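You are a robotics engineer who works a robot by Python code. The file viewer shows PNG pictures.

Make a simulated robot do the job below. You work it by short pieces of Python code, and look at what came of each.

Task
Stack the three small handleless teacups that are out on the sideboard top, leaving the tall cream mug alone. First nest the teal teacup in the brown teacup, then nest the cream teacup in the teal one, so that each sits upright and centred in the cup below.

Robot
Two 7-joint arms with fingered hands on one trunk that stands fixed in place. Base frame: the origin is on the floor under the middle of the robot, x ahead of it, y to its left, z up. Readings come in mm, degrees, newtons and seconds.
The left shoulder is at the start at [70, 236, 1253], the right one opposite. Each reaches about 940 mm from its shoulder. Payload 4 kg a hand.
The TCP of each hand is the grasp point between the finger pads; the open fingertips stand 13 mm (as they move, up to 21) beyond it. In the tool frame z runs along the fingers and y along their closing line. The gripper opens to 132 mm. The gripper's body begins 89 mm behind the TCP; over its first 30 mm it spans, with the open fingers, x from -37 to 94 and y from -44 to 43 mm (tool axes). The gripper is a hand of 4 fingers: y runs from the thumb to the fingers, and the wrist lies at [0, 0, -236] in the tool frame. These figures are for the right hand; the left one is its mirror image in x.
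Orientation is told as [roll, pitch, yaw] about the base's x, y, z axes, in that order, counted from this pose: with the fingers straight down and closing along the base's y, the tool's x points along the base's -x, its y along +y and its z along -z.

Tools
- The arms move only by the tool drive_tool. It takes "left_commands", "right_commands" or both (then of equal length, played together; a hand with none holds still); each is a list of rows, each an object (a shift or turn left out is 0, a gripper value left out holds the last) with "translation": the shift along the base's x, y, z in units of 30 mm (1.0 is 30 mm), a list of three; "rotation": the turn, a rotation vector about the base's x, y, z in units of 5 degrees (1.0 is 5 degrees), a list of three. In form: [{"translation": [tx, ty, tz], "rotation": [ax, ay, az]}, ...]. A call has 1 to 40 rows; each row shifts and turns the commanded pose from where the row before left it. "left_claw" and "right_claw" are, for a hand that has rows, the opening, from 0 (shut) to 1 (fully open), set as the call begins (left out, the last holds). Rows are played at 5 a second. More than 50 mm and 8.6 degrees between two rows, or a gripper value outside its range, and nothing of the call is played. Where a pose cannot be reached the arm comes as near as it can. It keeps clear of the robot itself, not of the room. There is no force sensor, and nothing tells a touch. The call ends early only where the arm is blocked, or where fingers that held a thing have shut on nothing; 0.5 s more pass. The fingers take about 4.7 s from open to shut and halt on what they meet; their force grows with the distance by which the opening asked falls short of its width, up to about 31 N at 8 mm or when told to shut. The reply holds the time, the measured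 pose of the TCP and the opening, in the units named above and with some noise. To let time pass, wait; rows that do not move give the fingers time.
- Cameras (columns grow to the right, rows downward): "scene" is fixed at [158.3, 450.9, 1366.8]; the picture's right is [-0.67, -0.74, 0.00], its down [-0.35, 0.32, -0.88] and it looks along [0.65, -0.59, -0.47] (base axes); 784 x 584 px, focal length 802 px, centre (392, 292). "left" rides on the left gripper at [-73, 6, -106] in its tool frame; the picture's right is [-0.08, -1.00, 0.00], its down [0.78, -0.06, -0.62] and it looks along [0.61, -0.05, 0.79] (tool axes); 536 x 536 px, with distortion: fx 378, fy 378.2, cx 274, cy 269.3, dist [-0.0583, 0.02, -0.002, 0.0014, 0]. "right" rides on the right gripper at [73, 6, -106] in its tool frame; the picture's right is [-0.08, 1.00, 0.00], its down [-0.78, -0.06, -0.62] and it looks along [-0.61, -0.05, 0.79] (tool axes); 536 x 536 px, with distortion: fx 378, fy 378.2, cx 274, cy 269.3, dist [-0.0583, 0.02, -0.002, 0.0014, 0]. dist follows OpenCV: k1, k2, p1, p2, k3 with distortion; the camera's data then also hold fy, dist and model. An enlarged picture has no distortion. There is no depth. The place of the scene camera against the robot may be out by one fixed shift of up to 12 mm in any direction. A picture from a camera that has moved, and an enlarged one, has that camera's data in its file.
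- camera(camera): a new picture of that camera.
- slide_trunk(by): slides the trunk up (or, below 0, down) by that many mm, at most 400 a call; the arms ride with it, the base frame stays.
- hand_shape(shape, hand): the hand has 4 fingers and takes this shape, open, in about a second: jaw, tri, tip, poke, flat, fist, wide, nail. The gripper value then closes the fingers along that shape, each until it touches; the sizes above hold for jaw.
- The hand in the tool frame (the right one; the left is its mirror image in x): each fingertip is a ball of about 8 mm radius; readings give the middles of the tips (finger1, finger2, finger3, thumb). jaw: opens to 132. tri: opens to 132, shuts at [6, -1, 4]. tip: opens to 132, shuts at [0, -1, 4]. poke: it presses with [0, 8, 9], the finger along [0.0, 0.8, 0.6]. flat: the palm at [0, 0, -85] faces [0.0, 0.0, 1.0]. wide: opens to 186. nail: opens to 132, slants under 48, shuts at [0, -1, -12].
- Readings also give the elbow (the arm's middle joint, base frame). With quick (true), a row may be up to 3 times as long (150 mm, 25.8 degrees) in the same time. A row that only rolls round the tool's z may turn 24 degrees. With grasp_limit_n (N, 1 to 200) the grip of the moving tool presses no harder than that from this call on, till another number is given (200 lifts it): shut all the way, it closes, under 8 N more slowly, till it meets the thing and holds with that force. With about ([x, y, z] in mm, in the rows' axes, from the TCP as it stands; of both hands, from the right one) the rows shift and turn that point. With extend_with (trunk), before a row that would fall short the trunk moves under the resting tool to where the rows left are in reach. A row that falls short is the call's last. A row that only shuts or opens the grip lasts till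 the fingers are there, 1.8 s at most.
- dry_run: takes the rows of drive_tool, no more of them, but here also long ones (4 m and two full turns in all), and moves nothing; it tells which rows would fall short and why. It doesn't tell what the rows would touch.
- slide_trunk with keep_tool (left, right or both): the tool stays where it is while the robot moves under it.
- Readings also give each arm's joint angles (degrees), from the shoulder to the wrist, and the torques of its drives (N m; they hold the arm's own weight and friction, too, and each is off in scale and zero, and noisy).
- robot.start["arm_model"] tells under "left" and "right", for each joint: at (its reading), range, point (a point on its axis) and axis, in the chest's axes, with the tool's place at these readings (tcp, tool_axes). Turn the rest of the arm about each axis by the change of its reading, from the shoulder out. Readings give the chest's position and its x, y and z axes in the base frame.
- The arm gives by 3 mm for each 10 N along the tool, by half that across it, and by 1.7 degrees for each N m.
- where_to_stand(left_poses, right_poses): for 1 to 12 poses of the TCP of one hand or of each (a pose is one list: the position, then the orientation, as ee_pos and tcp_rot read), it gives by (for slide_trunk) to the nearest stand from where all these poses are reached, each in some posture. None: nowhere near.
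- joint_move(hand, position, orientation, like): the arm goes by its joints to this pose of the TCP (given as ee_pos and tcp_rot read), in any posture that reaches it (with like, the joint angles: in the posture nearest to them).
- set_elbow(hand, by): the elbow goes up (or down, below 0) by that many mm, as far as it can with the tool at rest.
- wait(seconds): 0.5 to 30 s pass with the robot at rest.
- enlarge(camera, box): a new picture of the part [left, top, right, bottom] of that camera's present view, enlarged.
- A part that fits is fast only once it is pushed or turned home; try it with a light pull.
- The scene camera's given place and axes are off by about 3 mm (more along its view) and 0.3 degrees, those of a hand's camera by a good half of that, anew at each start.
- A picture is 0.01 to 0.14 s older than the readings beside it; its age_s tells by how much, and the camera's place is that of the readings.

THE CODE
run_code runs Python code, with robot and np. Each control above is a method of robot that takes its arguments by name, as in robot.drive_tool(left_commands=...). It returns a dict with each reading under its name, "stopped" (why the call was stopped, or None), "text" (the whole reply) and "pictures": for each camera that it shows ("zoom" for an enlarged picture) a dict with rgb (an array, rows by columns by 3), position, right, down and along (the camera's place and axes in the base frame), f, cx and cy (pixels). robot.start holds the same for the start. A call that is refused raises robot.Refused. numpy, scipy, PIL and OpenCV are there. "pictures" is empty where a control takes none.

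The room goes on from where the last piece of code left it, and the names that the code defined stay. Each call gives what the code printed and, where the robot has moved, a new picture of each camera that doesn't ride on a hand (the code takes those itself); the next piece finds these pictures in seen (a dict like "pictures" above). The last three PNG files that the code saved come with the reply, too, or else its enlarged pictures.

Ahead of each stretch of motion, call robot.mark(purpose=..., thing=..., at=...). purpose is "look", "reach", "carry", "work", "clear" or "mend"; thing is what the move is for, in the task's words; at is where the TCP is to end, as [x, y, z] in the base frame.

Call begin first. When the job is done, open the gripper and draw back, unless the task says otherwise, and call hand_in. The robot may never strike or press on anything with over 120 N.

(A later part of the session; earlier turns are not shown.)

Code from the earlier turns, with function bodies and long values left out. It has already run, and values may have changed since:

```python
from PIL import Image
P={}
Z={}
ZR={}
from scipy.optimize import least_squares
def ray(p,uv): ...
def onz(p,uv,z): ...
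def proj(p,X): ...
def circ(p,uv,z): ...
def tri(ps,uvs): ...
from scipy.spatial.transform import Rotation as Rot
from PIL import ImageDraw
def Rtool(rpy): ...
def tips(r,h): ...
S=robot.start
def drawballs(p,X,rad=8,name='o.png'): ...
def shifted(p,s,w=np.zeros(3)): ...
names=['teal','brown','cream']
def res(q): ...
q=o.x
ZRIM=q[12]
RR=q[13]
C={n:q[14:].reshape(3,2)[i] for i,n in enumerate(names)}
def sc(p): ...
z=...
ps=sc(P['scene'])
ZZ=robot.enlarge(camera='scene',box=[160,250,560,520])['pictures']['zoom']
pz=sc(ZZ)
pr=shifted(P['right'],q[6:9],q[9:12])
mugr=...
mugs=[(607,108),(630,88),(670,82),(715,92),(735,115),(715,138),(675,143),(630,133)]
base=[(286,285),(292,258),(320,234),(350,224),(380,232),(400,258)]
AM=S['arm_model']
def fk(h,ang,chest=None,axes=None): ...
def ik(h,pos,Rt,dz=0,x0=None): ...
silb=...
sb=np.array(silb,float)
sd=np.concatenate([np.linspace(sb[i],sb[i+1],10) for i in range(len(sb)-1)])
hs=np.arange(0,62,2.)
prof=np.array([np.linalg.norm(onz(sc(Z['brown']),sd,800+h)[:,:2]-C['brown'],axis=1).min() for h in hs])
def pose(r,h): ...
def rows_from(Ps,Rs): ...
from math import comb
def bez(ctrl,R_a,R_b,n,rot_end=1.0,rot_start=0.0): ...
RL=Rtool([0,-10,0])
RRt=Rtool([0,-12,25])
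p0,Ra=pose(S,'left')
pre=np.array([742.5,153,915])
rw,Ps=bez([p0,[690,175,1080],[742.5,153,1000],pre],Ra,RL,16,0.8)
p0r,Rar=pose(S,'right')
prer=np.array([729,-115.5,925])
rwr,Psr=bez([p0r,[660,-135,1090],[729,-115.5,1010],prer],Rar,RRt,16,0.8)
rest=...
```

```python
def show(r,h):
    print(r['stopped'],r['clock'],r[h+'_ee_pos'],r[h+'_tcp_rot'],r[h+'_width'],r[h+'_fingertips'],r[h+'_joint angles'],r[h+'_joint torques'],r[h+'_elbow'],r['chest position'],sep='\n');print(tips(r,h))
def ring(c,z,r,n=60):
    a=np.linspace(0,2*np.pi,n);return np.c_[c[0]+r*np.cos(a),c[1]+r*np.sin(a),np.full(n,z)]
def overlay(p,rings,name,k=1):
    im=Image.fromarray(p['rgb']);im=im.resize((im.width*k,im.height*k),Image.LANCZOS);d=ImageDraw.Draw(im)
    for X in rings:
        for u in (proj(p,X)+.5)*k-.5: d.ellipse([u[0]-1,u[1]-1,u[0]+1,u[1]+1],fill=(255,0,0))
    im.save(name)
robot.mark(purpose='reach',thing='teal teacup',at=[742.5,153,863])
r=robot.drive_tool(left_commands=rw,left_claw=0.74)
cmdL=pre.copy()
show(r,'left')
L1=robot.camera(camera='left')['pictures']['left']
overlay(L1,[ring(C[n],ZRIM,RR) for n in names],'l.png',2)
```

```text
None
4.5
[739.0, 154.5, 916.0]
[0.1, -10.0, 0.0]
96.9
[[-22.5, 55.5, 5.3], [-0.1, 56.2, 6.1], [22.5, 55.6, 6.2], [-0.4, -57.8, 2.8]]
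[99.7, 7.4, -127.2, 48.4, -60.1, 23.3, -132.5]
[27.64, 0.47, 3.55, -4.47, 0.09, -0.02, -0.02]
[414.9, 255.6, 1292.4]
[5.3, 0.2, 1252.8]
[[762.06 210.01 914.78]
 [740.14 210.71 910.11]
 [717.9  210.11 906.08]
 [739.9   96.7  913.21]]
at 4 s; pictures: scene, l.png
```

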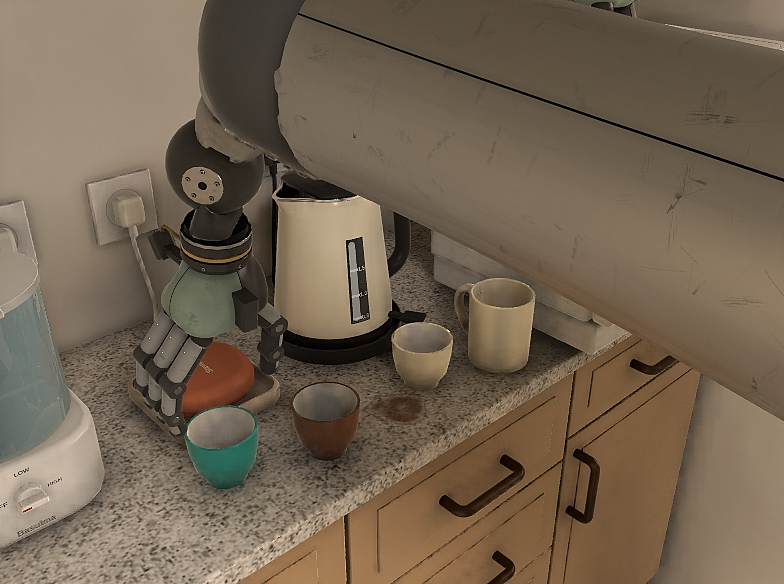

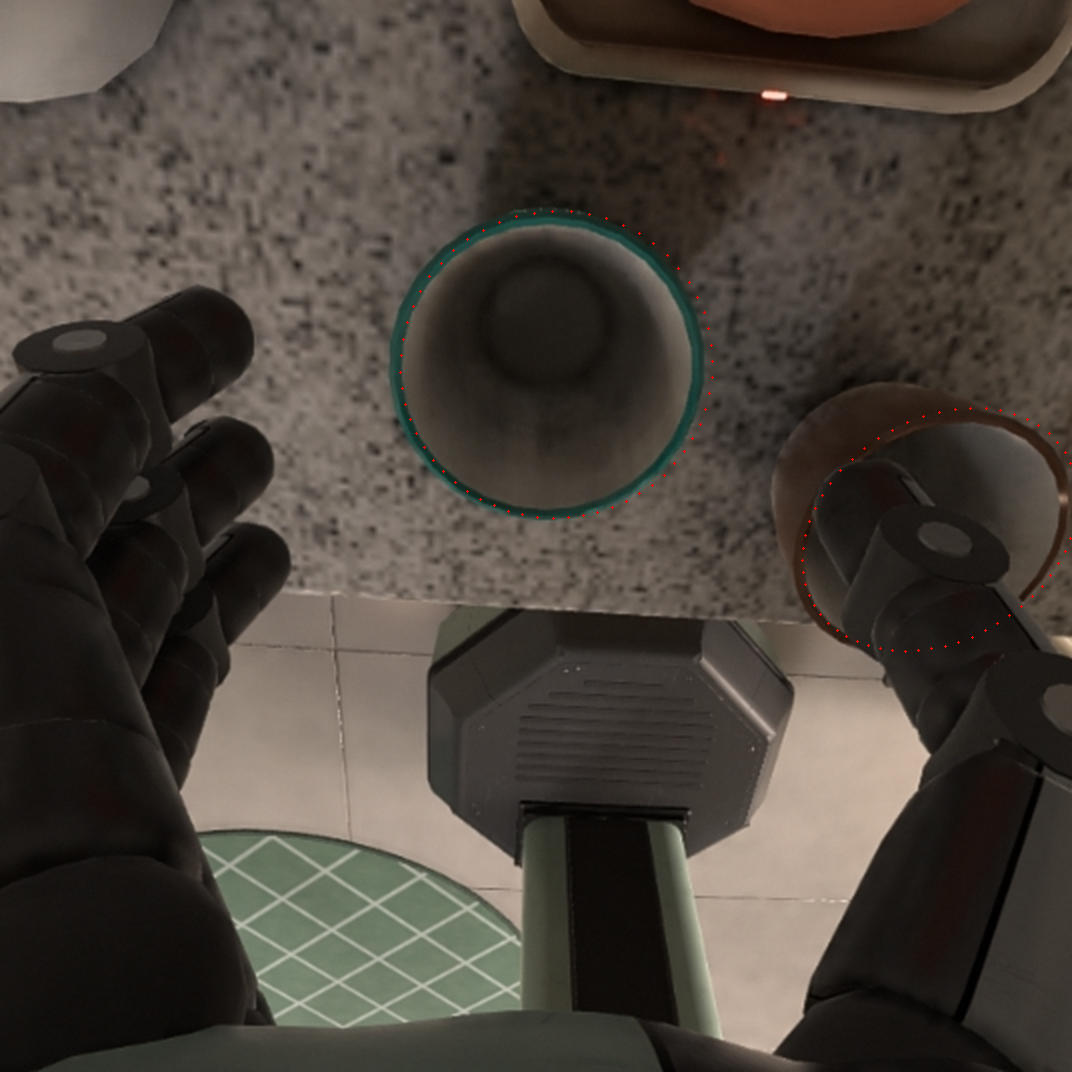

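```python
def avgcam(c,n=6):
    rs=[robot.camera(camera=c) for _ in range(n)]
    p=dict(rs[-1]['pictures'][c])
    for k in ['position','right','down','along']: p[k]=np.mean([x['pictures'][c][k] for x in rs],0)
    p['rgb']=np.mean([x['pictures'][c]['rgb'] for x in rs],0).astype(np.uint8)
    print(np.array([x['pictures'][c]['position'] for x in rs]).std(0),[k for k in rs[-1].keys()][:8])
    return p
L1=avgcam('left')
def fitedge(p,c,z,r,sign,span=4,angs=None,chan=None):
    g=p['rgb'].astype(float);g=g@np.array(chan if chan is not None else [1,1,1.])
    from scipy.ndimage import map_coordinates,gaussian_filter1d
    pts=[]
    for a in (np.radians(np.arange(0,360,6)) if angs is None else np.radians(angs)):
        rs=np.linspace(r-span,r+span,81);X=np.c_[c[0]+rs*np.cos(a),c[1]+rs*np.sin(a),np.full(81,z)]
        u=proj(p,X)
        if u.min()<1 or u[:,0].max()>g.shape[1]-2 or u[:,1].max()>g.shape[0]-2: continue
        v=gaussian_filter1d(map_coordinates(g,[u[:,1],u[:,0]],order=1),2,order=1)*sign
        pts.append(X[np.argmax(v),:2])
    pts=np.array(pts)
    o=least_squares(lambda q:np.linalg.norm(pts-q[:2],axis=1)-q[2],[c[0],c[1],r],loss='cauchy',f_scale=.3)
    return o.x,np.median(abs(o.fun))
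tl=np.array([(389,365),(403,300),(450,243),(545,213),(640,240),(690,298),(705,365),(688,435),(630,495),(545,520),(460,497),(405,435)])/2
for zz in [859,861.6,864]: print(zz,circ(L1,tl,zz),fitedge(L1,[744.6,155],zz,33.2,-1,chan=[1,-.5,0]))
bl=np.array([(793,560),(800,600),(830,637),(870,653),(960,408),(1020,420),(1055,450),(1070,500),(1058,555),(1025,602),(810,505),(900,423)])/2
print(circ(L1,bl,ZRIM))
print(fitedge(sc(Z['teal']),C['teal'],ZRIM,33.2,-1,span=2,chan=[1,-.5,0]))
Lb=dict(L1);Lb['rgb']=(255*(L1['rgb']/255.)**.5).astype(np.uint8)
drawballs(Lb,tips(r,'left'),name='l.png')
Image.open('l.png').resize((1072,1072),Image.LANCZOS).save('l.png')
F2=robot.enlarge(camera='scene',box=[120,320,320,470])['pictures']['zoom']
drawballs(sc(F2),tips(r,'left'),name='s.png')
```

```text
[0. 0. 0.] ['stopped', 'text', 'taken', 'pictures']
859 (array([743.37, 154.91,  37.13]), np.float64(0.24189758460546687)) (array([743.81, 155.12,  34.09]), np.float64(0.06259499115029143))
861.6 (array([744.12, 155.  ,  36.58]), np.float64(0.23829337990649185)) (array([744.57, 155.23,  33.58]), np.float64(0.08308828152908276))
864 (array([744.82, 155.08,  36.06]), np.float64(0.23496642172278473)) (array([745.25, 155.31,  33.12]), np.float64(0.04735056335461607))
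(array([707.99,  50.53,  36.72]), np.float64(0.2503463681300752))
(array([744.45, 152.93,  33.37]), np.float64(0.07634981886240055))
l.png [105.71 171.15] 25.764643852640855
l.png [116.61 229.93] 22.951182165732632
l.png [128.58 279.15] 20.74331194303987
l.png [436.07 254.65] 22.473161154743135
s.png [130.15 307.29] 33.1869600456452
s.png [174.5  365.22] 33.74437592061968
s.png [225.71 421.19] 34.30890504938203
s.png [574.29 175.21] 30.987544355444694
at 4 s; pictures: l.png, s.png
```

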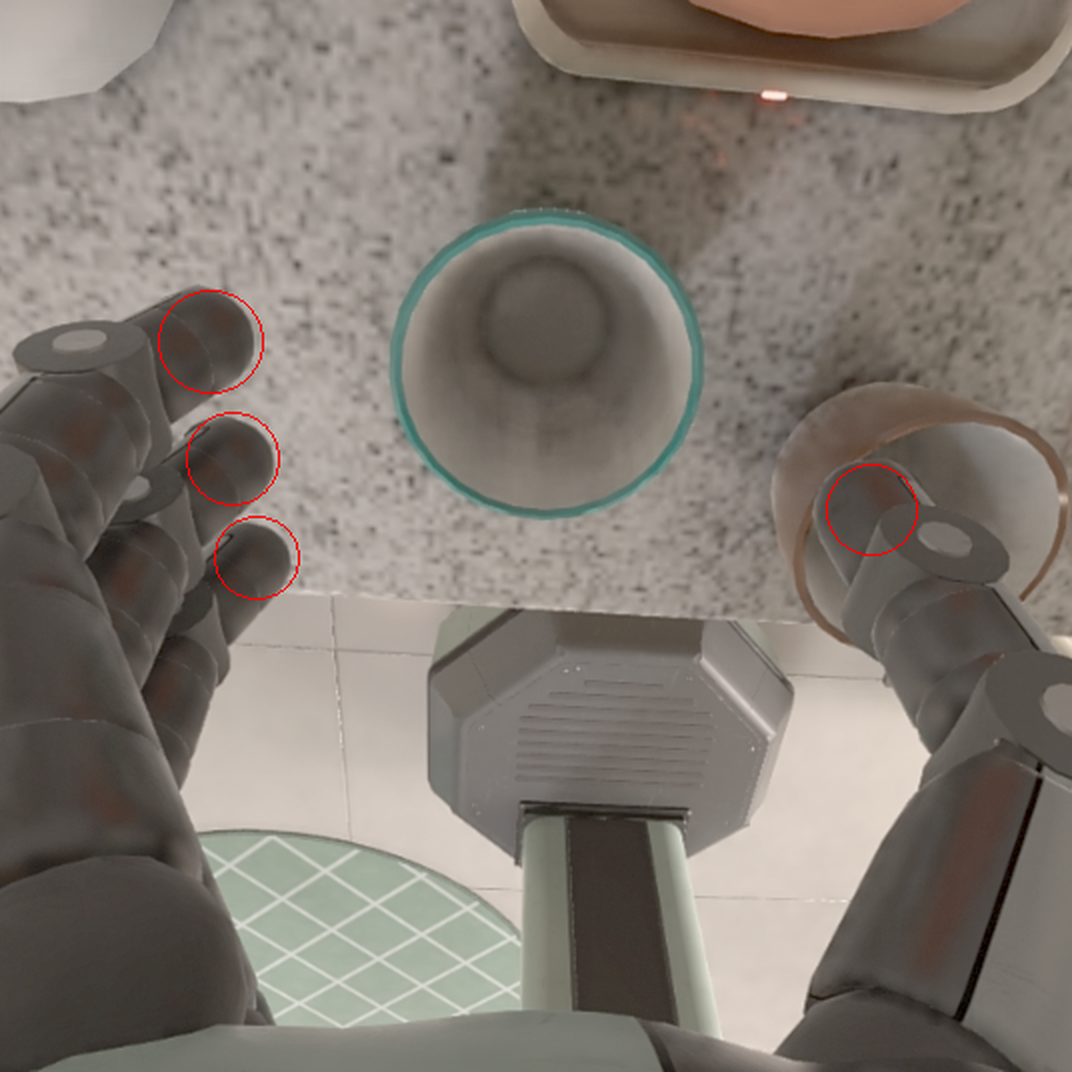

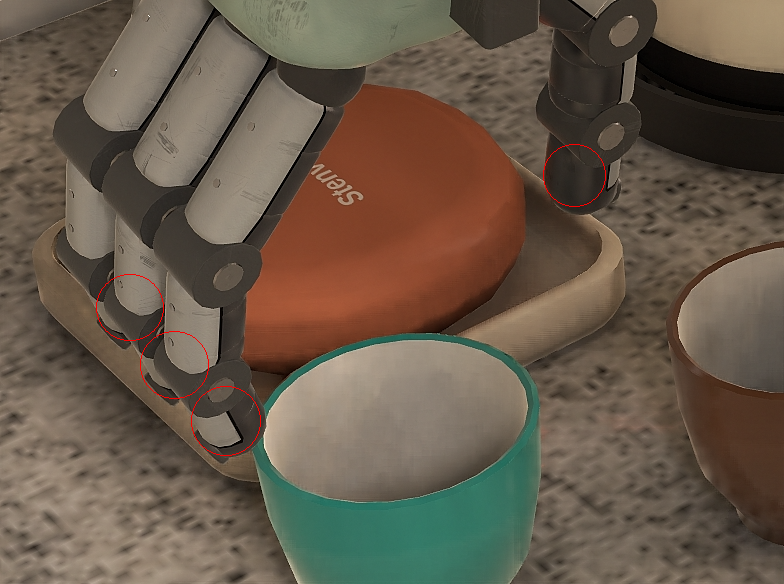

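```python
pc,Rc=pose(r,'left')
g=np.array([743.8,154.8,856.5])
robot.mark(purpose='reach',thing='teal teacup',at=g.tolist())
rw,_=bez([pc,[g[0],g[1],895],g],RL,RL,6)
r=robot.drive_tool(left_commands=rw)
show(r,'left')
if r['stopped'] is None and np.linalg.norm(np.array(r['left_ee_pos'])-g)<3:
    r=robot.drive_tool(left_commands=[{}],left_claw=0.0,grasp_limit_n=10)
    show(r,'left');print(r['text'])
L2=robot.camera(camera='left')['pictures']['left']
overlay(L2,[ring([744.7,155.2],862.5,36.3)],'l.png',2)
F2=robot.enlarge(camera='scene',box=[120,360,320,510])['pictures']['zoom']
overlay(sc(F2),[ring(C['teal'],ZRIM,RR)],'s.png')
```

```text
None
6.1
[746.1, 153.8, 857.1]
[0.1, -9.9, 0.0]
96.9
[[-22.5, 55.5, 5.3], [-0.1, 56.2, 6.1], [22.5, 55.6, 6.2], [-0.4, -57.8, 2.8]]
[92.7, 4.1, -130.1, 40.4, -55.5, 24.1, -133.4]
[27.9, 1.2, 3.37, -4.19, 0.18, -0.19, 0.01]
[418.3, 234.7, 1247.8]
[5.2, -0.9, 1252.8]
[[769.16 209.31 855.84]
 [747.23 210.01 851.2 ]
 [724.98 209.41 847.22]
 [746.99  96.   854.31]]
None
9.2
[746.0, 153.8, 856.9]
[0.1, -9.9, 0.0]
57.9
[[-22.9, 31.1, 6.3], [-0.2, 39.6, 5.1], [23.9, 31.5, 5.1], [-0.3, -43.1, 3.0]]
[92.7, 4.1, -130.1, 40.5, -55.5, 24.0, -133.4]
[29.18, 1.86, 3.62, -3.9, 0.17, -0.01, -0.02]
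[418.3, 234.7, 1247.8]
[5.2, -0.9, 1252.8]
[[769.63 184.91 854.68]
 [747.06 193.41 851.98]
 [723.32 185.31 847.82]
 [746.82 110.71 853.92]]
clock: 9.2
left_ee_pos: [746.0, 153.8, 856.9]
left_tcp_rot: [0.1, -9.9, 0.0]
left_width: 57.9
left_shape: jaw
left_fingertips: [[-22.9, 31.1, 6.3], [-0.2, 39.6, 5.1], [23.9, 31.5, 5.1], [-0.3, -43.1, 3.0]]
left_joint angles: [92.7, 4.1, -130.1, 40.5, -55.5, 24.0, -133.4]
left_joint torques: [29.18, 1.86, 3.62, -3.9, 0.17, -0.01, -0.02]
left_elbow: [418.3, 234.7, 1247.8]
right_ee_pos: [594.4, -195.2, 1157.6]
right_tcp_rot: [0.1, 0.2, 0.0]
right_width: 131.9
right_shape: jaw
right_fingertips: [[23.5, 73.8, 4.8], [0.0, 74.3, 4.7], [-24.0, 74.1, 5.8], [-0.2, -75.0, 3.2]]
right_joint angles: [131.3, 21.4, -123.3, 78.4, -83.7, 40.1, 47.7]
right_joint torques: [23.51, -1.82, 6.23, -3.37, 0.25, 0.08, 0.1]
right_elbow: [331.8, -334.5, 1459.6]
left joints allow a turn about the tool's z of: [50.0, -350.0]
trunk travel left (down, up): [-732.0, 208.0]
chest position: [5.2, -0.9, 1252.8]
chest axes: [[1.0, 0.0, -0.0047], [0.0, 1.0, 0.0003], [0.0047, -0.0003, 1.0]]
at 9 s; pictures: scene, l.png, s.png
```

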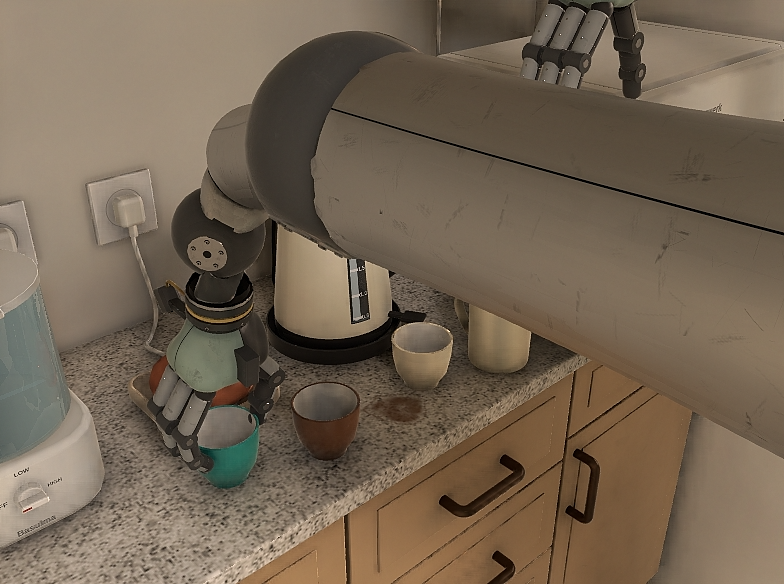

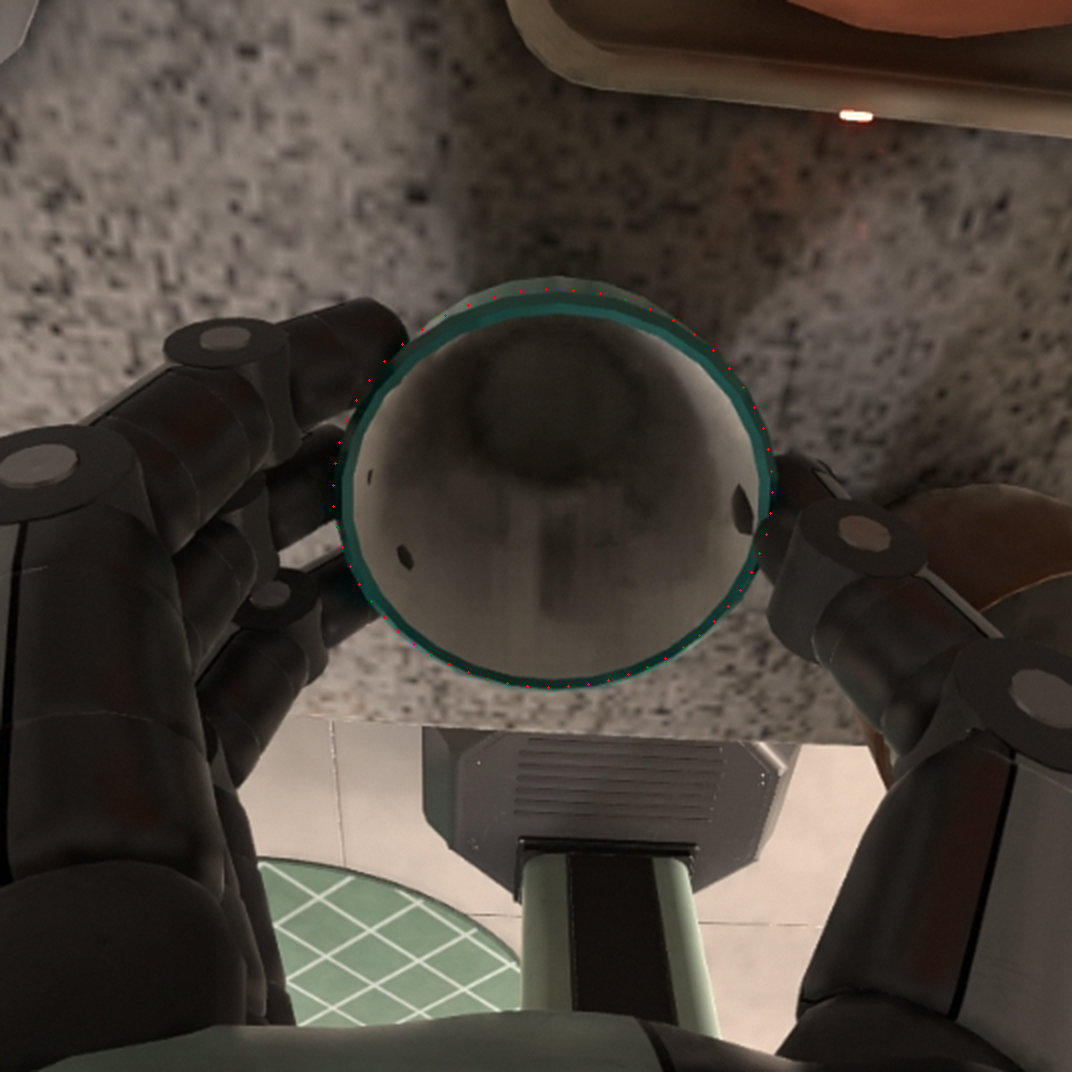

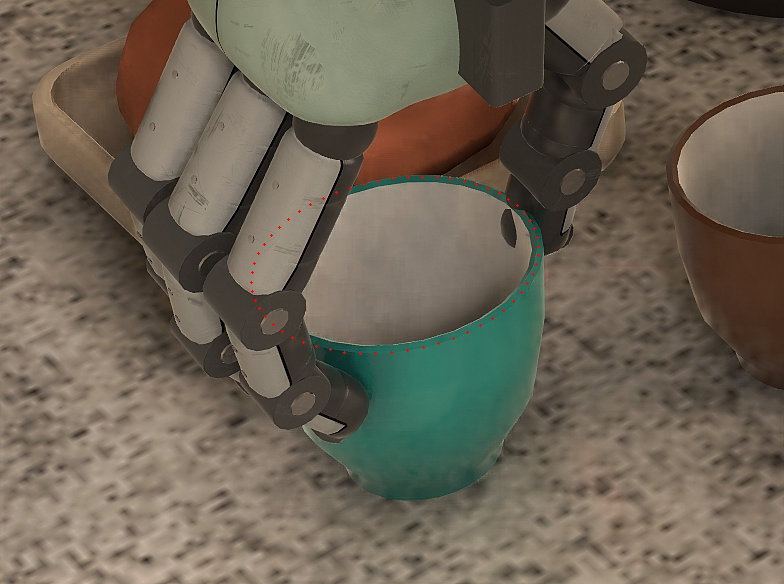

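```python
pc,Rc=pose(r,'left');gL=pc.copy()
h=np.array([710.2,50,932])
rw,Ps=bez([pc,pc+[0,0,95],[718,72,962],h],RL,RL,13)
print(np.c_[np.linalg.norm(Ps[:,:2]-h[:2],axis=1),Ps[:,2]-pc[2]].T)
d=robot.dry_run(left_commands=rw)['text'];print(d)
if 'every row' in d:
    robot.mark(purpose='carry',thing='teal teacup',at=[710.2,50,887])
    r=robot.drive_tool(left_commands=rw)
    show(r,'left')
    pc,Rc=pose(r,'left');dl=pc-gL
    L3=robot.camera(camera='left')['pictures']['left']
    overlay(L3,[ring(np.array([744.5,154.8])+dl[:2],862.5+dl[2],36.3),ring([708.3,50.7],862.5,36.3)],'l.png',2)
    F3=robot.enlarge(camera='scene',box=[210,280,450,470])['pictures']['zoom']
    ct=np.array([744.45,152.5])+dl[:2]
    overlay(sc(F3),[ring(ct,ZRIM+dl[2],RR),ring(ct,800+dl[2],21.3),ring(C['brown'],ZRIM,RR)],'s.png')
```

```text
[[109.8  109.7  109.06 107.15 103.04  95.79  84.83  70.51  54.21  37.77  22.99  11.34   3.71   0.  ]
 [  0.     5.44  14.71  27.    41.3   56.25  70.09  80.99  87.74  90.1   88.6   84.34  79.07  75.1 ]]
every row is in reach
left fingertips at the last pose, as now bent (base frame): [[734.0, 81.0, 930.0], [711.0, 89.0, 927.0], [688.0, 82.0, 923.0], [710.0, 7.0, 929.0]]
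None
12.3
[708.8, 48.5, 932.1]
[0.2, -9.9, 0.0]
56.3
[[-23.0, 30.3, 6.0], [1.0, 38.5, 4.3], [22.5, 31.0, 4.9], [-0.4, -41.6, 2.7]]
[100.0, -0.2, -119.5, 50.4, -66.3, 18.1, -125.5]
[27.45, 2.36, 4.41, -2.98, 0.19, -0.12, 0.07]
[413.7, 206.9, 1298.4]
[5.2, -1.3, 1253.1]
[[732.47  78.82 930.25]
 [708.53  87.01 927.82]
 [687.46  79.52 923.51]
 [709.68   6.91 929.37]]
at 12 s; pictures: scene, l.png, s.png
```

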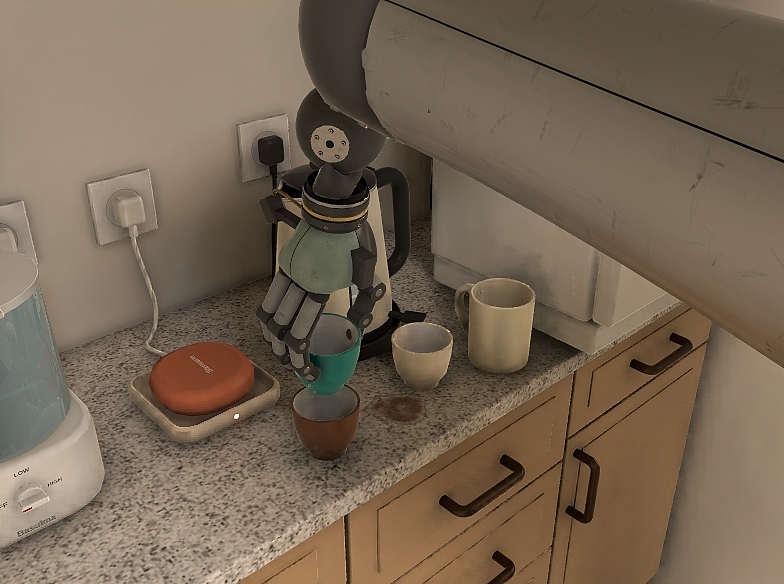

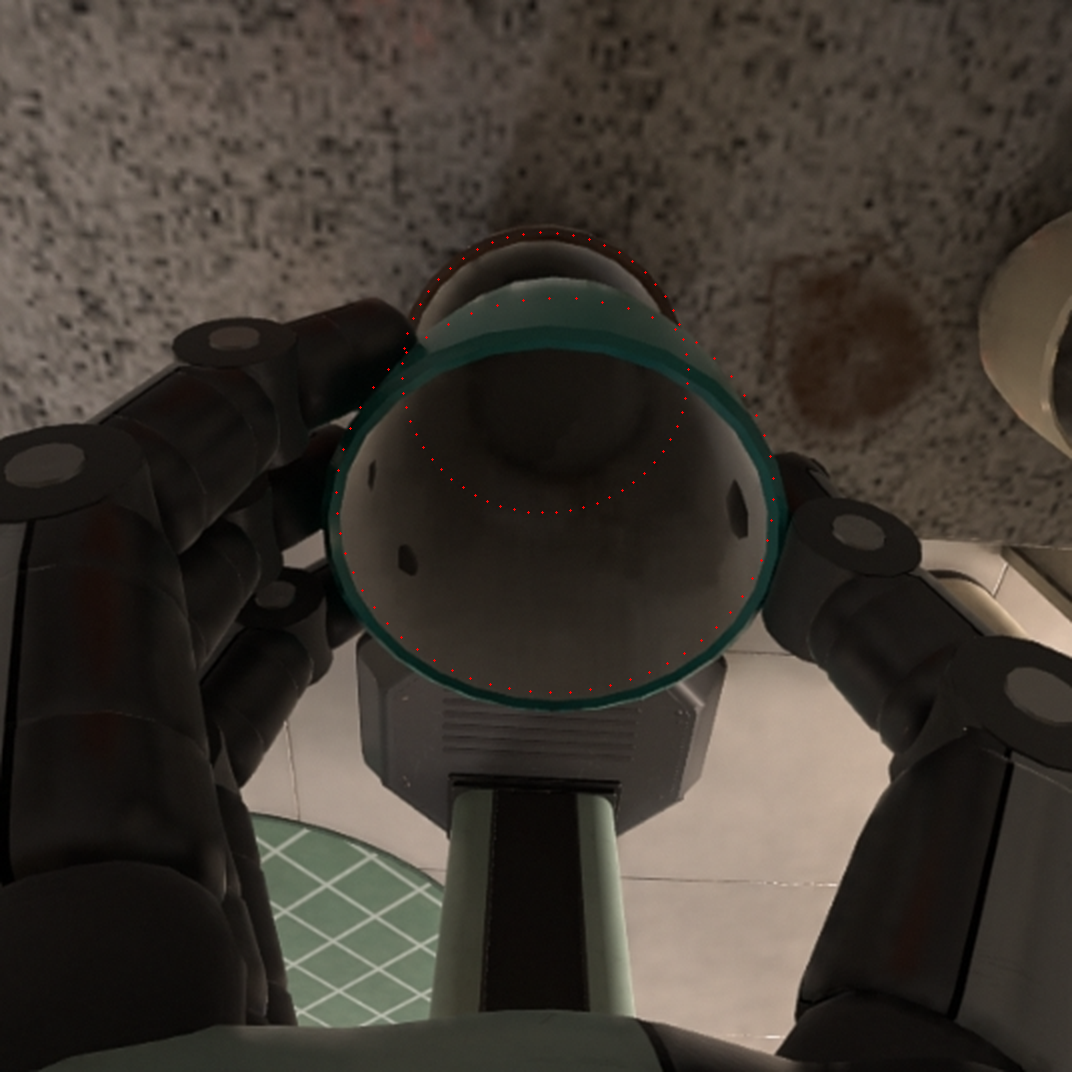

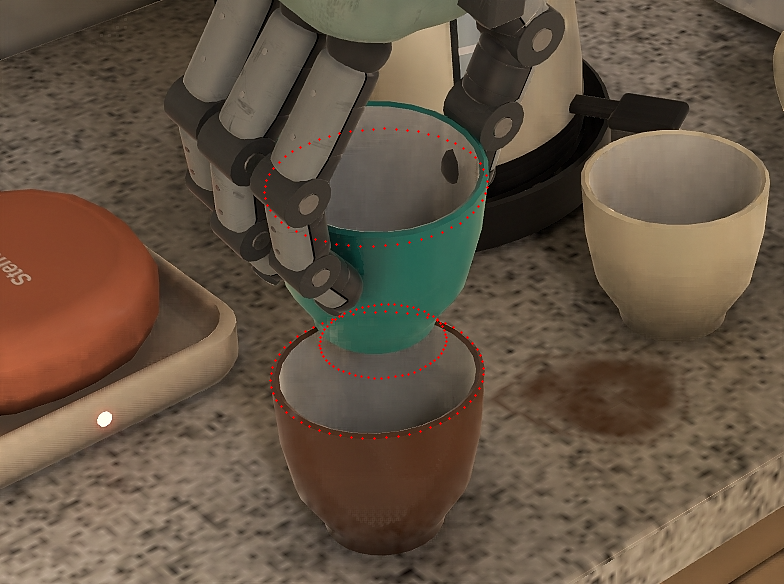

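```python
F4=robot.enlarge(camera='scene',box=[255,300,395,410])['pictures']['zoom']
L4=robot.camera(camera='left')['pictures']['left']
from scipy.ndimage import map_coordinates,gaussian_filter1d
def ring3(c,tilt,r,dz=0,a=None):
    a=np.linspace(0,2*np.pi,60) if a is None else a
    R=Rot.from_rotvec(np.radians([tilt[0],tilt[1],0])).as_matrix()
    r=np.broadcast_to(r,np.shape(a))
    return np.array(c)+np.c_[r*np.cos(a),r*np.sin(a),np.full(len(a),dz)]@R.T
def edgepx(p,c,tilt,r,sign,chan,span=2.5,angs=np.arange(0,360,5),dz=0):
    g=p['rgb'].astype(float)@np.array(chan);out=[]
    for a in np.radians(angs):
        u=proj(p,ring3(c,tilt,np.linspace(r-span,r+span,61),dz,np.full(61,a)))
        if u.min()<1 or u[:,0].max()>g.shape[1]-2 or u[:,1].max()>g.shape[0]-2: continue
        v=gaussian_filter1d(map_coordinates(g,[u[:,1],u[:,0]],order=1),2,order=1)*sign
        out.append(u[np.argmax(v)])
    return np.array(out)
def ringres(p,uv,c,tilt,r,dz=0):
    n=Rot.from_rotvec(np.radians([tilt[0],tilt[1],0])).as_matrix()[:,2];c=np.array(c)+n*dz
    d=ray(p,uv);t=((c-p['position'])@n)/(d@n);X=p['position']+d*t[:,None]
    return np.linalg.norm(X-c,axis=1)-r
SL=np.array([-0.3,-2.2,-0.9])   # left camera -> scene frame
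def lc(p): return shifted(p,SL)
x=np.array([707,47.3,943.5,0,-3.])
lo=np.array([(325,520),(345,432),(420,358),(555,327),(690,360),(765,435),(788,525),(765,605),(690,675),(555,711),(430,682),(350,610)])/2
so=np.array([(375,101),(430,108),(470,130),(488,160),(475,195),(440,220),(390,236),(340,237)])
sf=np.array([(322,338),(345,350),(380,354),(415,345),(433,330)])
o=least_squares(lambda x:np.r_[ringres(lc(L3),lo,x[:3],x[3:],36.2),ringres(sc(F3),so,x[:3],x[3:],36.2),ringres(sc(F3),sf,x[:3],x[3:],21.3,-61.6)],x)
x=o.x;print(x,np.std(o.fun))
for it in range(2):
    e1=edgepx(lc(L4),x[:3],x[3:],33.35,-1,[1,-.7,0]);e2=edgepx(sc(F4),x[:3],x[3:],33.35,-1,[1,-.7,0],angs=np.arange(125,320,4))
    o=least_squares(lambda x:np.r_[ringres(lc(L4),e1,x[:3],x[3:],33.35),ringres(sc(F4),e2,x[:3],x[3:],33.35)],x,loss='cauchy',f_scale=.3);x=o.x;print(x,np.median(abs(o.fun)))
print('brown',fitedge(sc(Z['brown']),C['brown'],ZRIM,33.2,-1,span=2,chan=[0,1,1]),circ(lc(L3),np.array([(410,320),(430,285),(470,248),(545,227),(610,243),(655,280),(678,320)])/2,861.6))
overlay(sc(F4),[ring3(x[:3],x[3:],36.2),ring3(x[:3],x[3:],21.3,-61.6)],'s.png')
overlay(lc(L4),[ring3(x[:3],x[3:],36.2)],'l.png',2)
```

```text
[706.11  48.23 945.    -2.54  -5.48] 0.5864065412729417
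[705.67  48.01 944.85  -1.76  -6.56] 0.09144359235155264
[705.68  48.01 944.86  -1.73  -6.57] 0.0956567806338171
brown (array([709.04,  48.83,  33.39]), np.float64(0.10372962435447164)) (array([709.46,  48.73,  35.91]), np.float64(0.07347816358777128))
at 12 s; pictures: s.png, l.png
```

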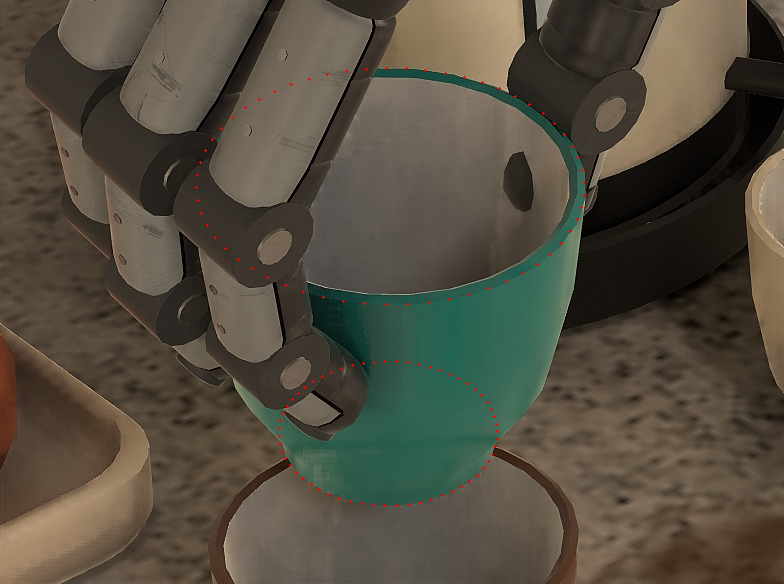

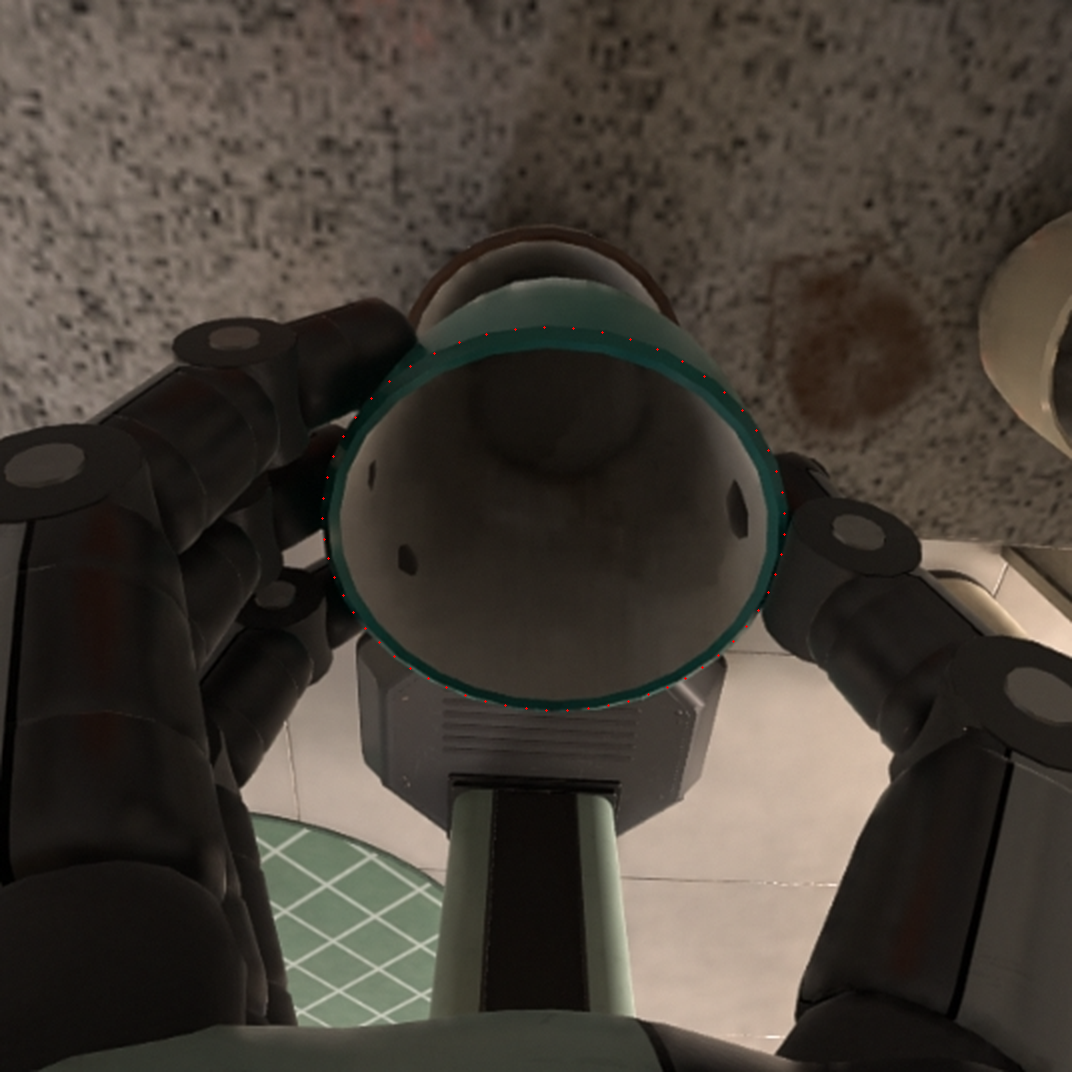

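```python
def plan_place(r,h,x,target,n,frac=1.0):
    pc,Rc=pose(r,h)
    dR=Rot.from_rotvec(-frac*np.radians([x[3],x[4],0])).as_matrix()
    g=np.array(target)-dR@(x[:3]-pc)
    rw,Ps=bez([pc,[g[0],g[1],pc[2]*.7+g[2]*.3],[g[0],g[1],(pc[2]+g[2])/2],g],Rc,dR@Rc,n,0.7)
    return rw,g
rw,g=plan_place(r,'left',x,[709.1,48.8,897],8)
print(g);d=robot.dry_run(left_commands=rw+[dict(translation=[0,0,-.3])])['text'];print(d)
def fitcup(pl,psn,x,chan,sign=-1,a1=np.arange(0,360,5),a2=np.arange(125,320,4),rr=33.35):
    for it in range(3):
        e1=edgepx(pl,x[:3],x[3:],rr,sign,chan,angs=a1);e2=edgepx(psn,x[:3],x[3:],rr,sign,chan,angs=a2)
        o=least_squares(lambda x:np.r_[ringres(pl,e1,x[:3],x[3:],rr),ringres(psn,e2,x[:3],x[3:],rr)],x,loss='cauchy',f_scale=.3);x=o.x
    print('cup',x,np.median(abs(o.fun)));return x
if 'every row' in d:
    robot.mark(purpose='carry',thing='teal teacup',at=g.tolist())
    r=robot.drive_tool(left_commands=rw);show(r,'left')
    F5=robot.enlarge(camera='scene',box=[245,340,405,470])['pictures']['zoom']
    L5=robot.camera(camera='left')['pictures']['left']
    x=fitcup(lc(L5),sc(F5),np.array([709.1,48.8,897,0,0]),[1,-.7,0])
    overlay(sc(F5),[ring3(x[:3],x[3:],36.2),ring(C['brown'],ZRIM,RR)],'s.png')
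    overlay(lc(L5),[ring3(x[:3],x[3:],36.2),ring(C['brown'],ZRIM,RR)],'l.png',2)
```

```text
[710.74  49.68 883.99]
every row is in reach
left fingertips at the last pose, as now bent (base frame): [[735.0, 82.0, 871.0], [712.0, 90.0, 871.0], [689.0, 83.0, 869.0], [712.0, 10.0, 870.0]]
None
14.8
[712.8, 52.9, 884.0]
[2.0, -3.5, -0.3]
56.2
[[-23.0, 30.3, 6.0], [1.0, 38.5, 4.3], [22.5, 31.0, 4.9], [-0.4, -41.6, 2.7]]
[91.2, -14.5, -139.4, 23.4, -64.8, 40.9, -131.9]
[28.42, 1.45, 0.18, -5.22, -0.12, -0.12, 0.02]
[406.0, 128.8, 1234.2]
[5.7, -0.6, 1252.3]
[[736.22  83.27 880.47]
 [712.18  91.53 880.99]
 [690.74  84.17 878.82]
 [713.24  11.42 879.88]]
cup [709.98  49.79 897.12   0.72  -0.53] 0.1729713420909249
at 15 s; pictures: scene, s.png, l.png
```

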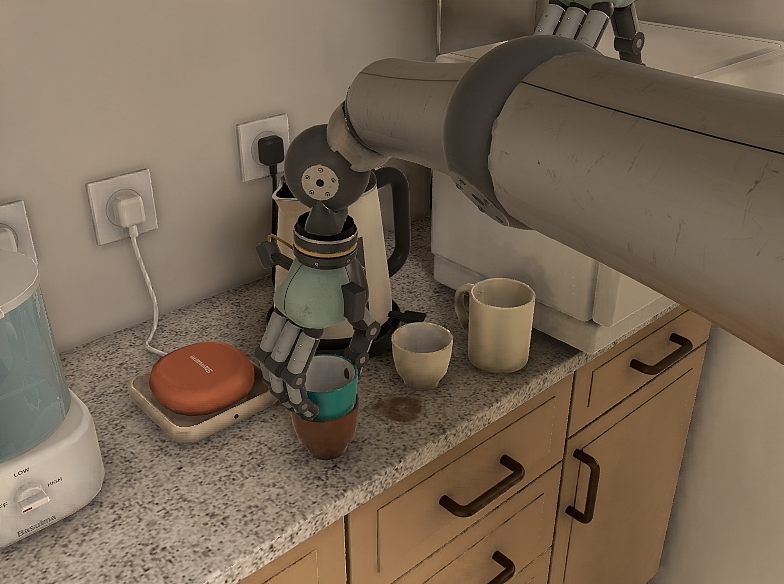

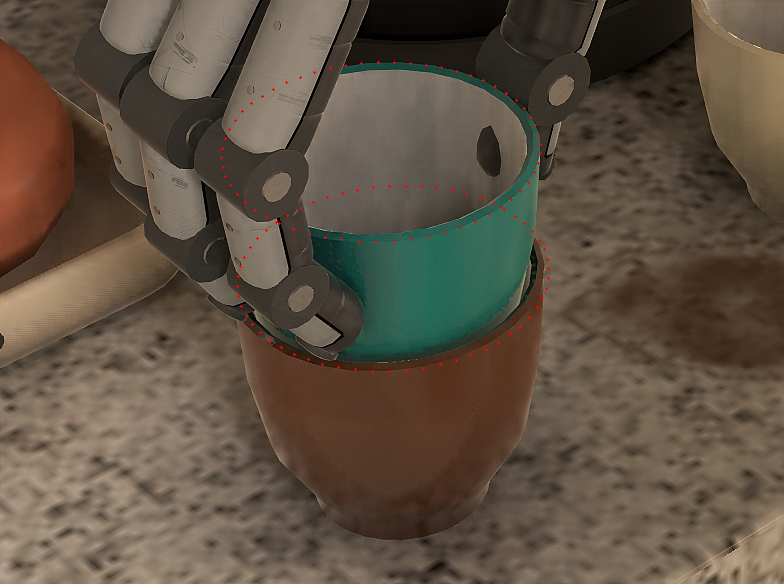

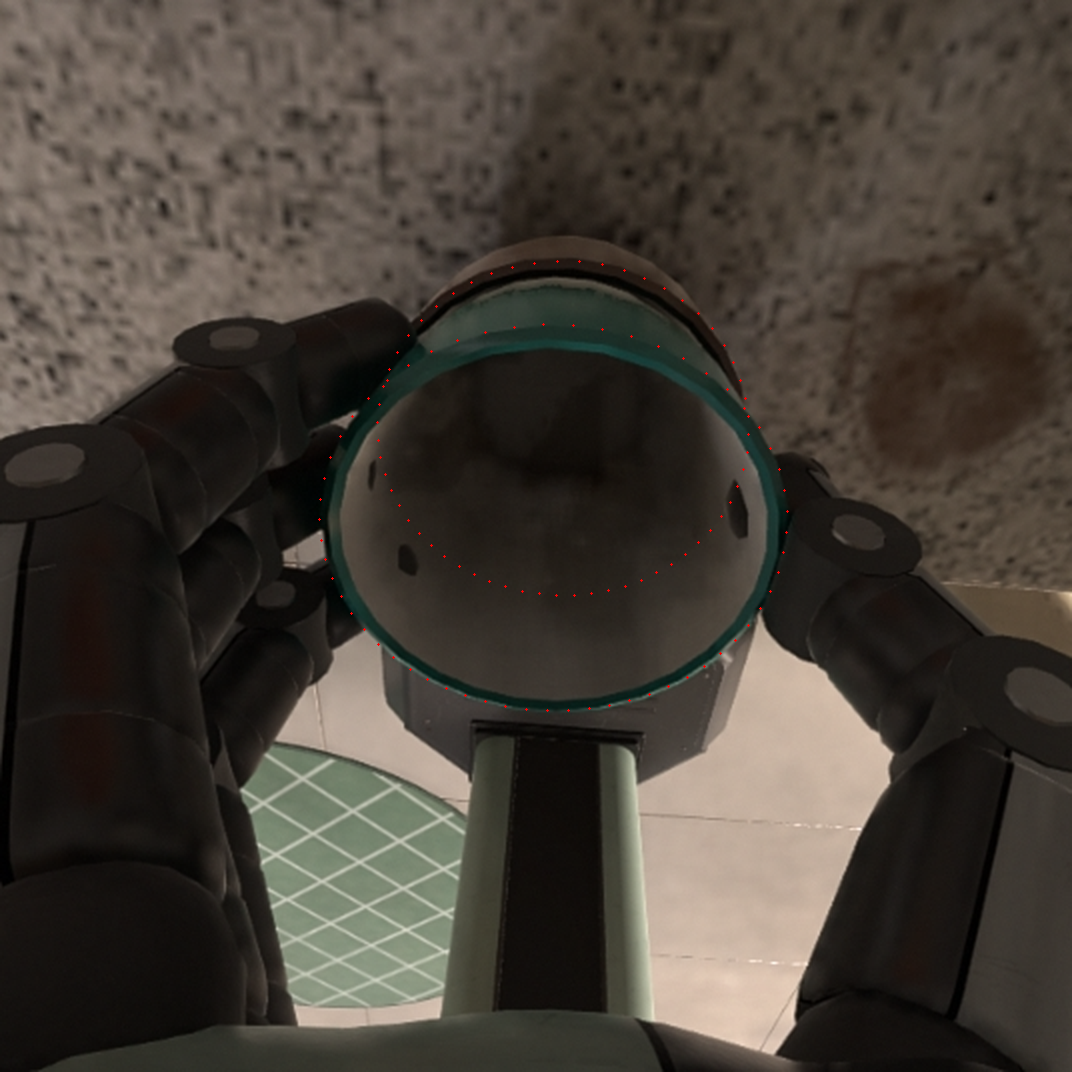

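```python
pc,Rc=pose(r,'left');g=pc+[-.9,-1.1,-7]
robot.mark(purpose='carry',thing='teal teacup',at=g.tolist())
rw,_=bez([pc,g+[0,0,4],g],Rc,Rc,3)
r=robot.drive_tool(left_commands=rw);show(r,'left')
F5=robot.enlarge(camera='scene',box=[245,340,405,470])['pictures']['zoom']
L5=robot.camera(camera='left')['pictures']['left']
x=fitcup(lc(L5),sc(F5),np.array([709.1,48.8,890,0,0]),[1,-.7,0])
overlay(sc(F5),[ring3(x[:3],x[3:],36.2),ring(C['brown'],ZRIM,RR)],'s.png')
overlay(lc(L5),[ring3(x[:3],x[3:],36.2),ring(C['brown'],ZRIM,RR)],'l.png',2)
```

```text
None
15.7
[711.8, 51.6, 880.2]
[1.9, -3.7, -0.2]
55.8
[[-23.0, 30.3, 6.0], [1.0, 38.5, 4.3], [22.5, 31.0, 4.9], [0.1, -40.4, 2.3]]
[90.7, -14.7, -139.4, 23.3, -64.3, 40.6, -131.4]
[23.57, 1.48, 1.11, -3.05, -0.14, 0.29, 0.06]
[399.6, 127.2, 1234.0]
[5.7, -0.4, 1253.7]
[[735.18  82.   876.7 ]
 [711.13  90.22 877.12]
 [689.71  82.82 874.89]
 [711.79  11.3  876.56]]
cup [708.47  48.24 893.32  -0.12   0.71] 0.17126703609821448
at 16 s; pictures: scene, s.png, l.png
```

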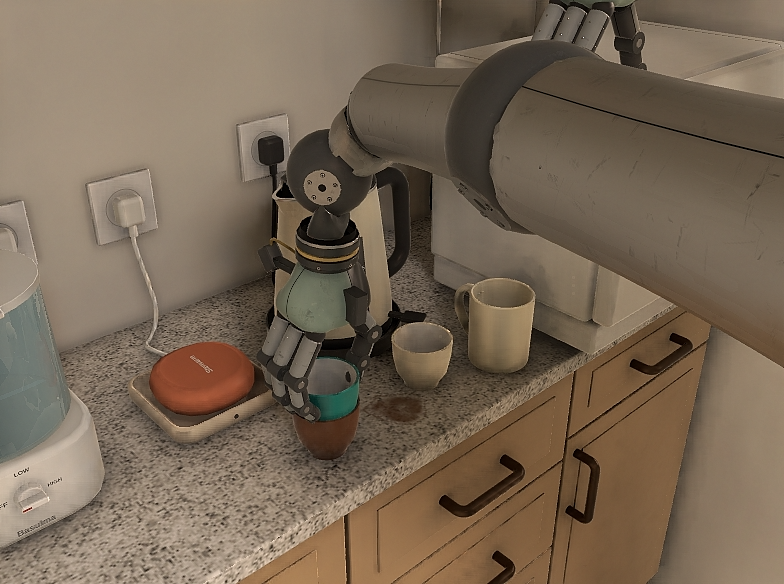

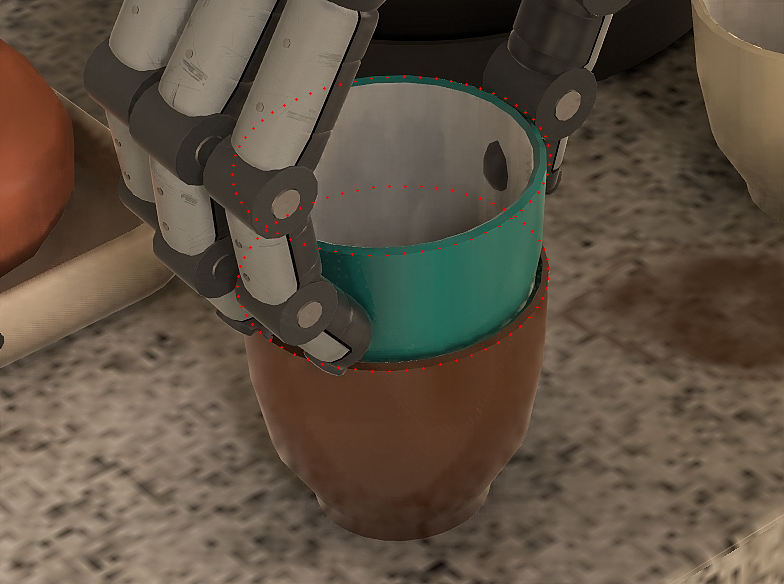

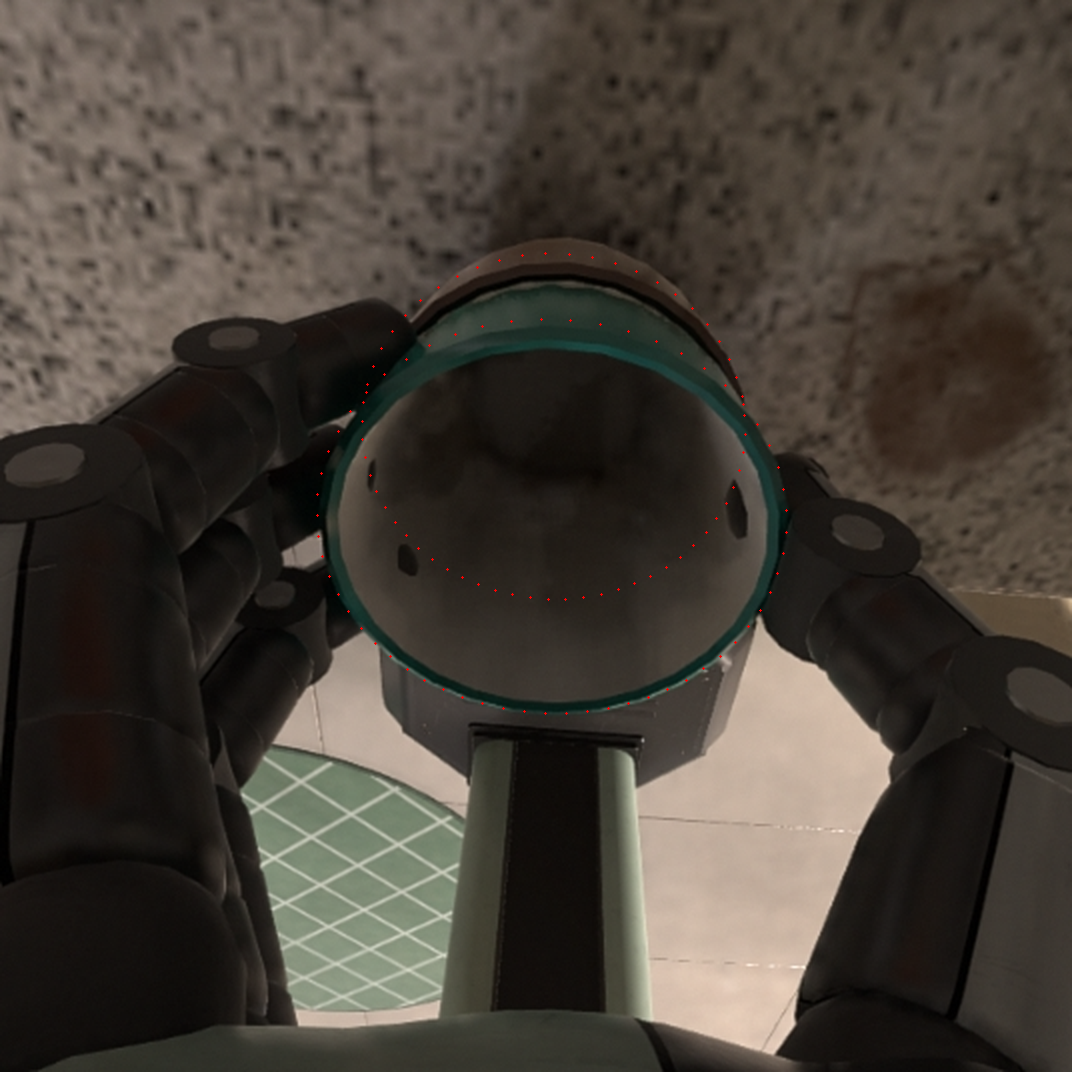

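```python
robot.mark(purpose='clear',thing='teal teacup',at=list(r['left_ee_pos']))
r=robot.drive_tool(left_commands=[{}],left_claw=0.72);show(r,'left')
F6=robot.enlarge(camera='scene',box=[245,340,405,470])['pictures']['zoom']
L6=robot.camera(camera='left')['pictures']['left']
x=fitcup(lc(L6),sc(F6),x,[1,-.7,0])
overlay(sc(F6),[ring3(x[:3],x[3:],36.2),ring(C['brown'],ZRIM,RR)],'s.png')
overlay(lc(L6),[ring3(x[:3],x[3:],36.2),ring(C['brown'],ZRIM,RR)],'l.png',2)
p0r,Rar=pose(r,'right')
for t in [4,5,6,7,8,9]:
    out=[]
    for zz in [912,930,965]:
        R1=Rtool([0,-13,24]);R2=Rtool([0,-t,24])
        d=robot.dry_run(right_commands=rows_from([p0r,np.array([730,-115,920]),np.array([708,48,975]),np.array([708,48,zz])],[Rar,R1,R1,R2]))['text']
        out.append(d.split('\n')[0][:90])
    print(t,out)
```

```text
None
17.5
[710.0, 51.2, 876.3]
[2.0, -3.5, -0.2]
94.4
[[-23.0, 56.8, 4.9], [0.4, 55.5, 5.1], [22.9, 55.4, 5.6], [-0.7, -56.9, 2.9]]
[90.5, -14.7, -139.4, 23.4, -64.2, 40.5, -131.4]
[27.17, 0.98, 0.46, -5.28, -0.16, -0.03, 0.1]
[399.4, 128.4, 1232.2]
[6.0, -1.1, 1252.2]
[[733.33 108.06 874.79]
 [709.99 106.84 873.12]
 [687.56 106.84 871.25]
 [710.8   -5.57 871.47]]
cup [709.72  48.46 893.23   0.86  -0.81] 0.20412801009079118
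4 ['right hand would fall short: row 2, 3 (row 2: the arm would meet the other arm; short by 1', 'right hand would fall short: row 2, 3 (row 2: the arm would meet the other arm; short by 1', 'right hand would fall short: row 2, 3 (row 2: the arm would meet the other arm; short by 1']
5 ['right hand would fall short: row 2, 3 (row 2: the arm would meet the other arm; short by 1', 'right hand would fall short: row 2, 3 (row 2: the arm would meet the other arm; short by 1', 'right hand would fall short: row 2, 3 (row 2: the arm would meet the other arm; short by 1']
6 ['right hand would fall short: row 2, 3 (row 2: the arm would meet the other arm; short by 1', 'right hand would fall short: row 2, 3 (row 2: the arm would meet the other arm; short by 1', 'right hand would fall short: row 2, 3 (row 2: the arm would meet the other arm; short by 1']
7 ['right hand would fall short: row 2, 3 (row 2: the arm would meet the other arm; short by 1', 'right hand would fall short: row 2, 3 (row 2: the arm would meet the other arm; short by 1', 'right hand would fall short: row 2, 3 (row 2: the arm would meet the other arm; short by 1']
8 ['right hand would fall short: row 2, 3 (row 2: the arm would meet the other arm; short by 1', 'right hand would fall short: row 2, 3 (row 2: the arm would meet the other arm; short by 1', 'right hand would fall short: row 2, 3 (row 2: the arm would meet the other arm; short by 1']
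9 ['right hand would fall short: row 2, 3 (row 2: the arm would meet the other arm; short by 1', 'right hand would fall short: row 2, 3 (row 2: the arm would meet the other arm; short by 1', 'right hand would fall short: row 2, 3 (row 2: the arm would meet the other arm; short by 1']
at 17 s; pictures: scene, s.png, l.png
```

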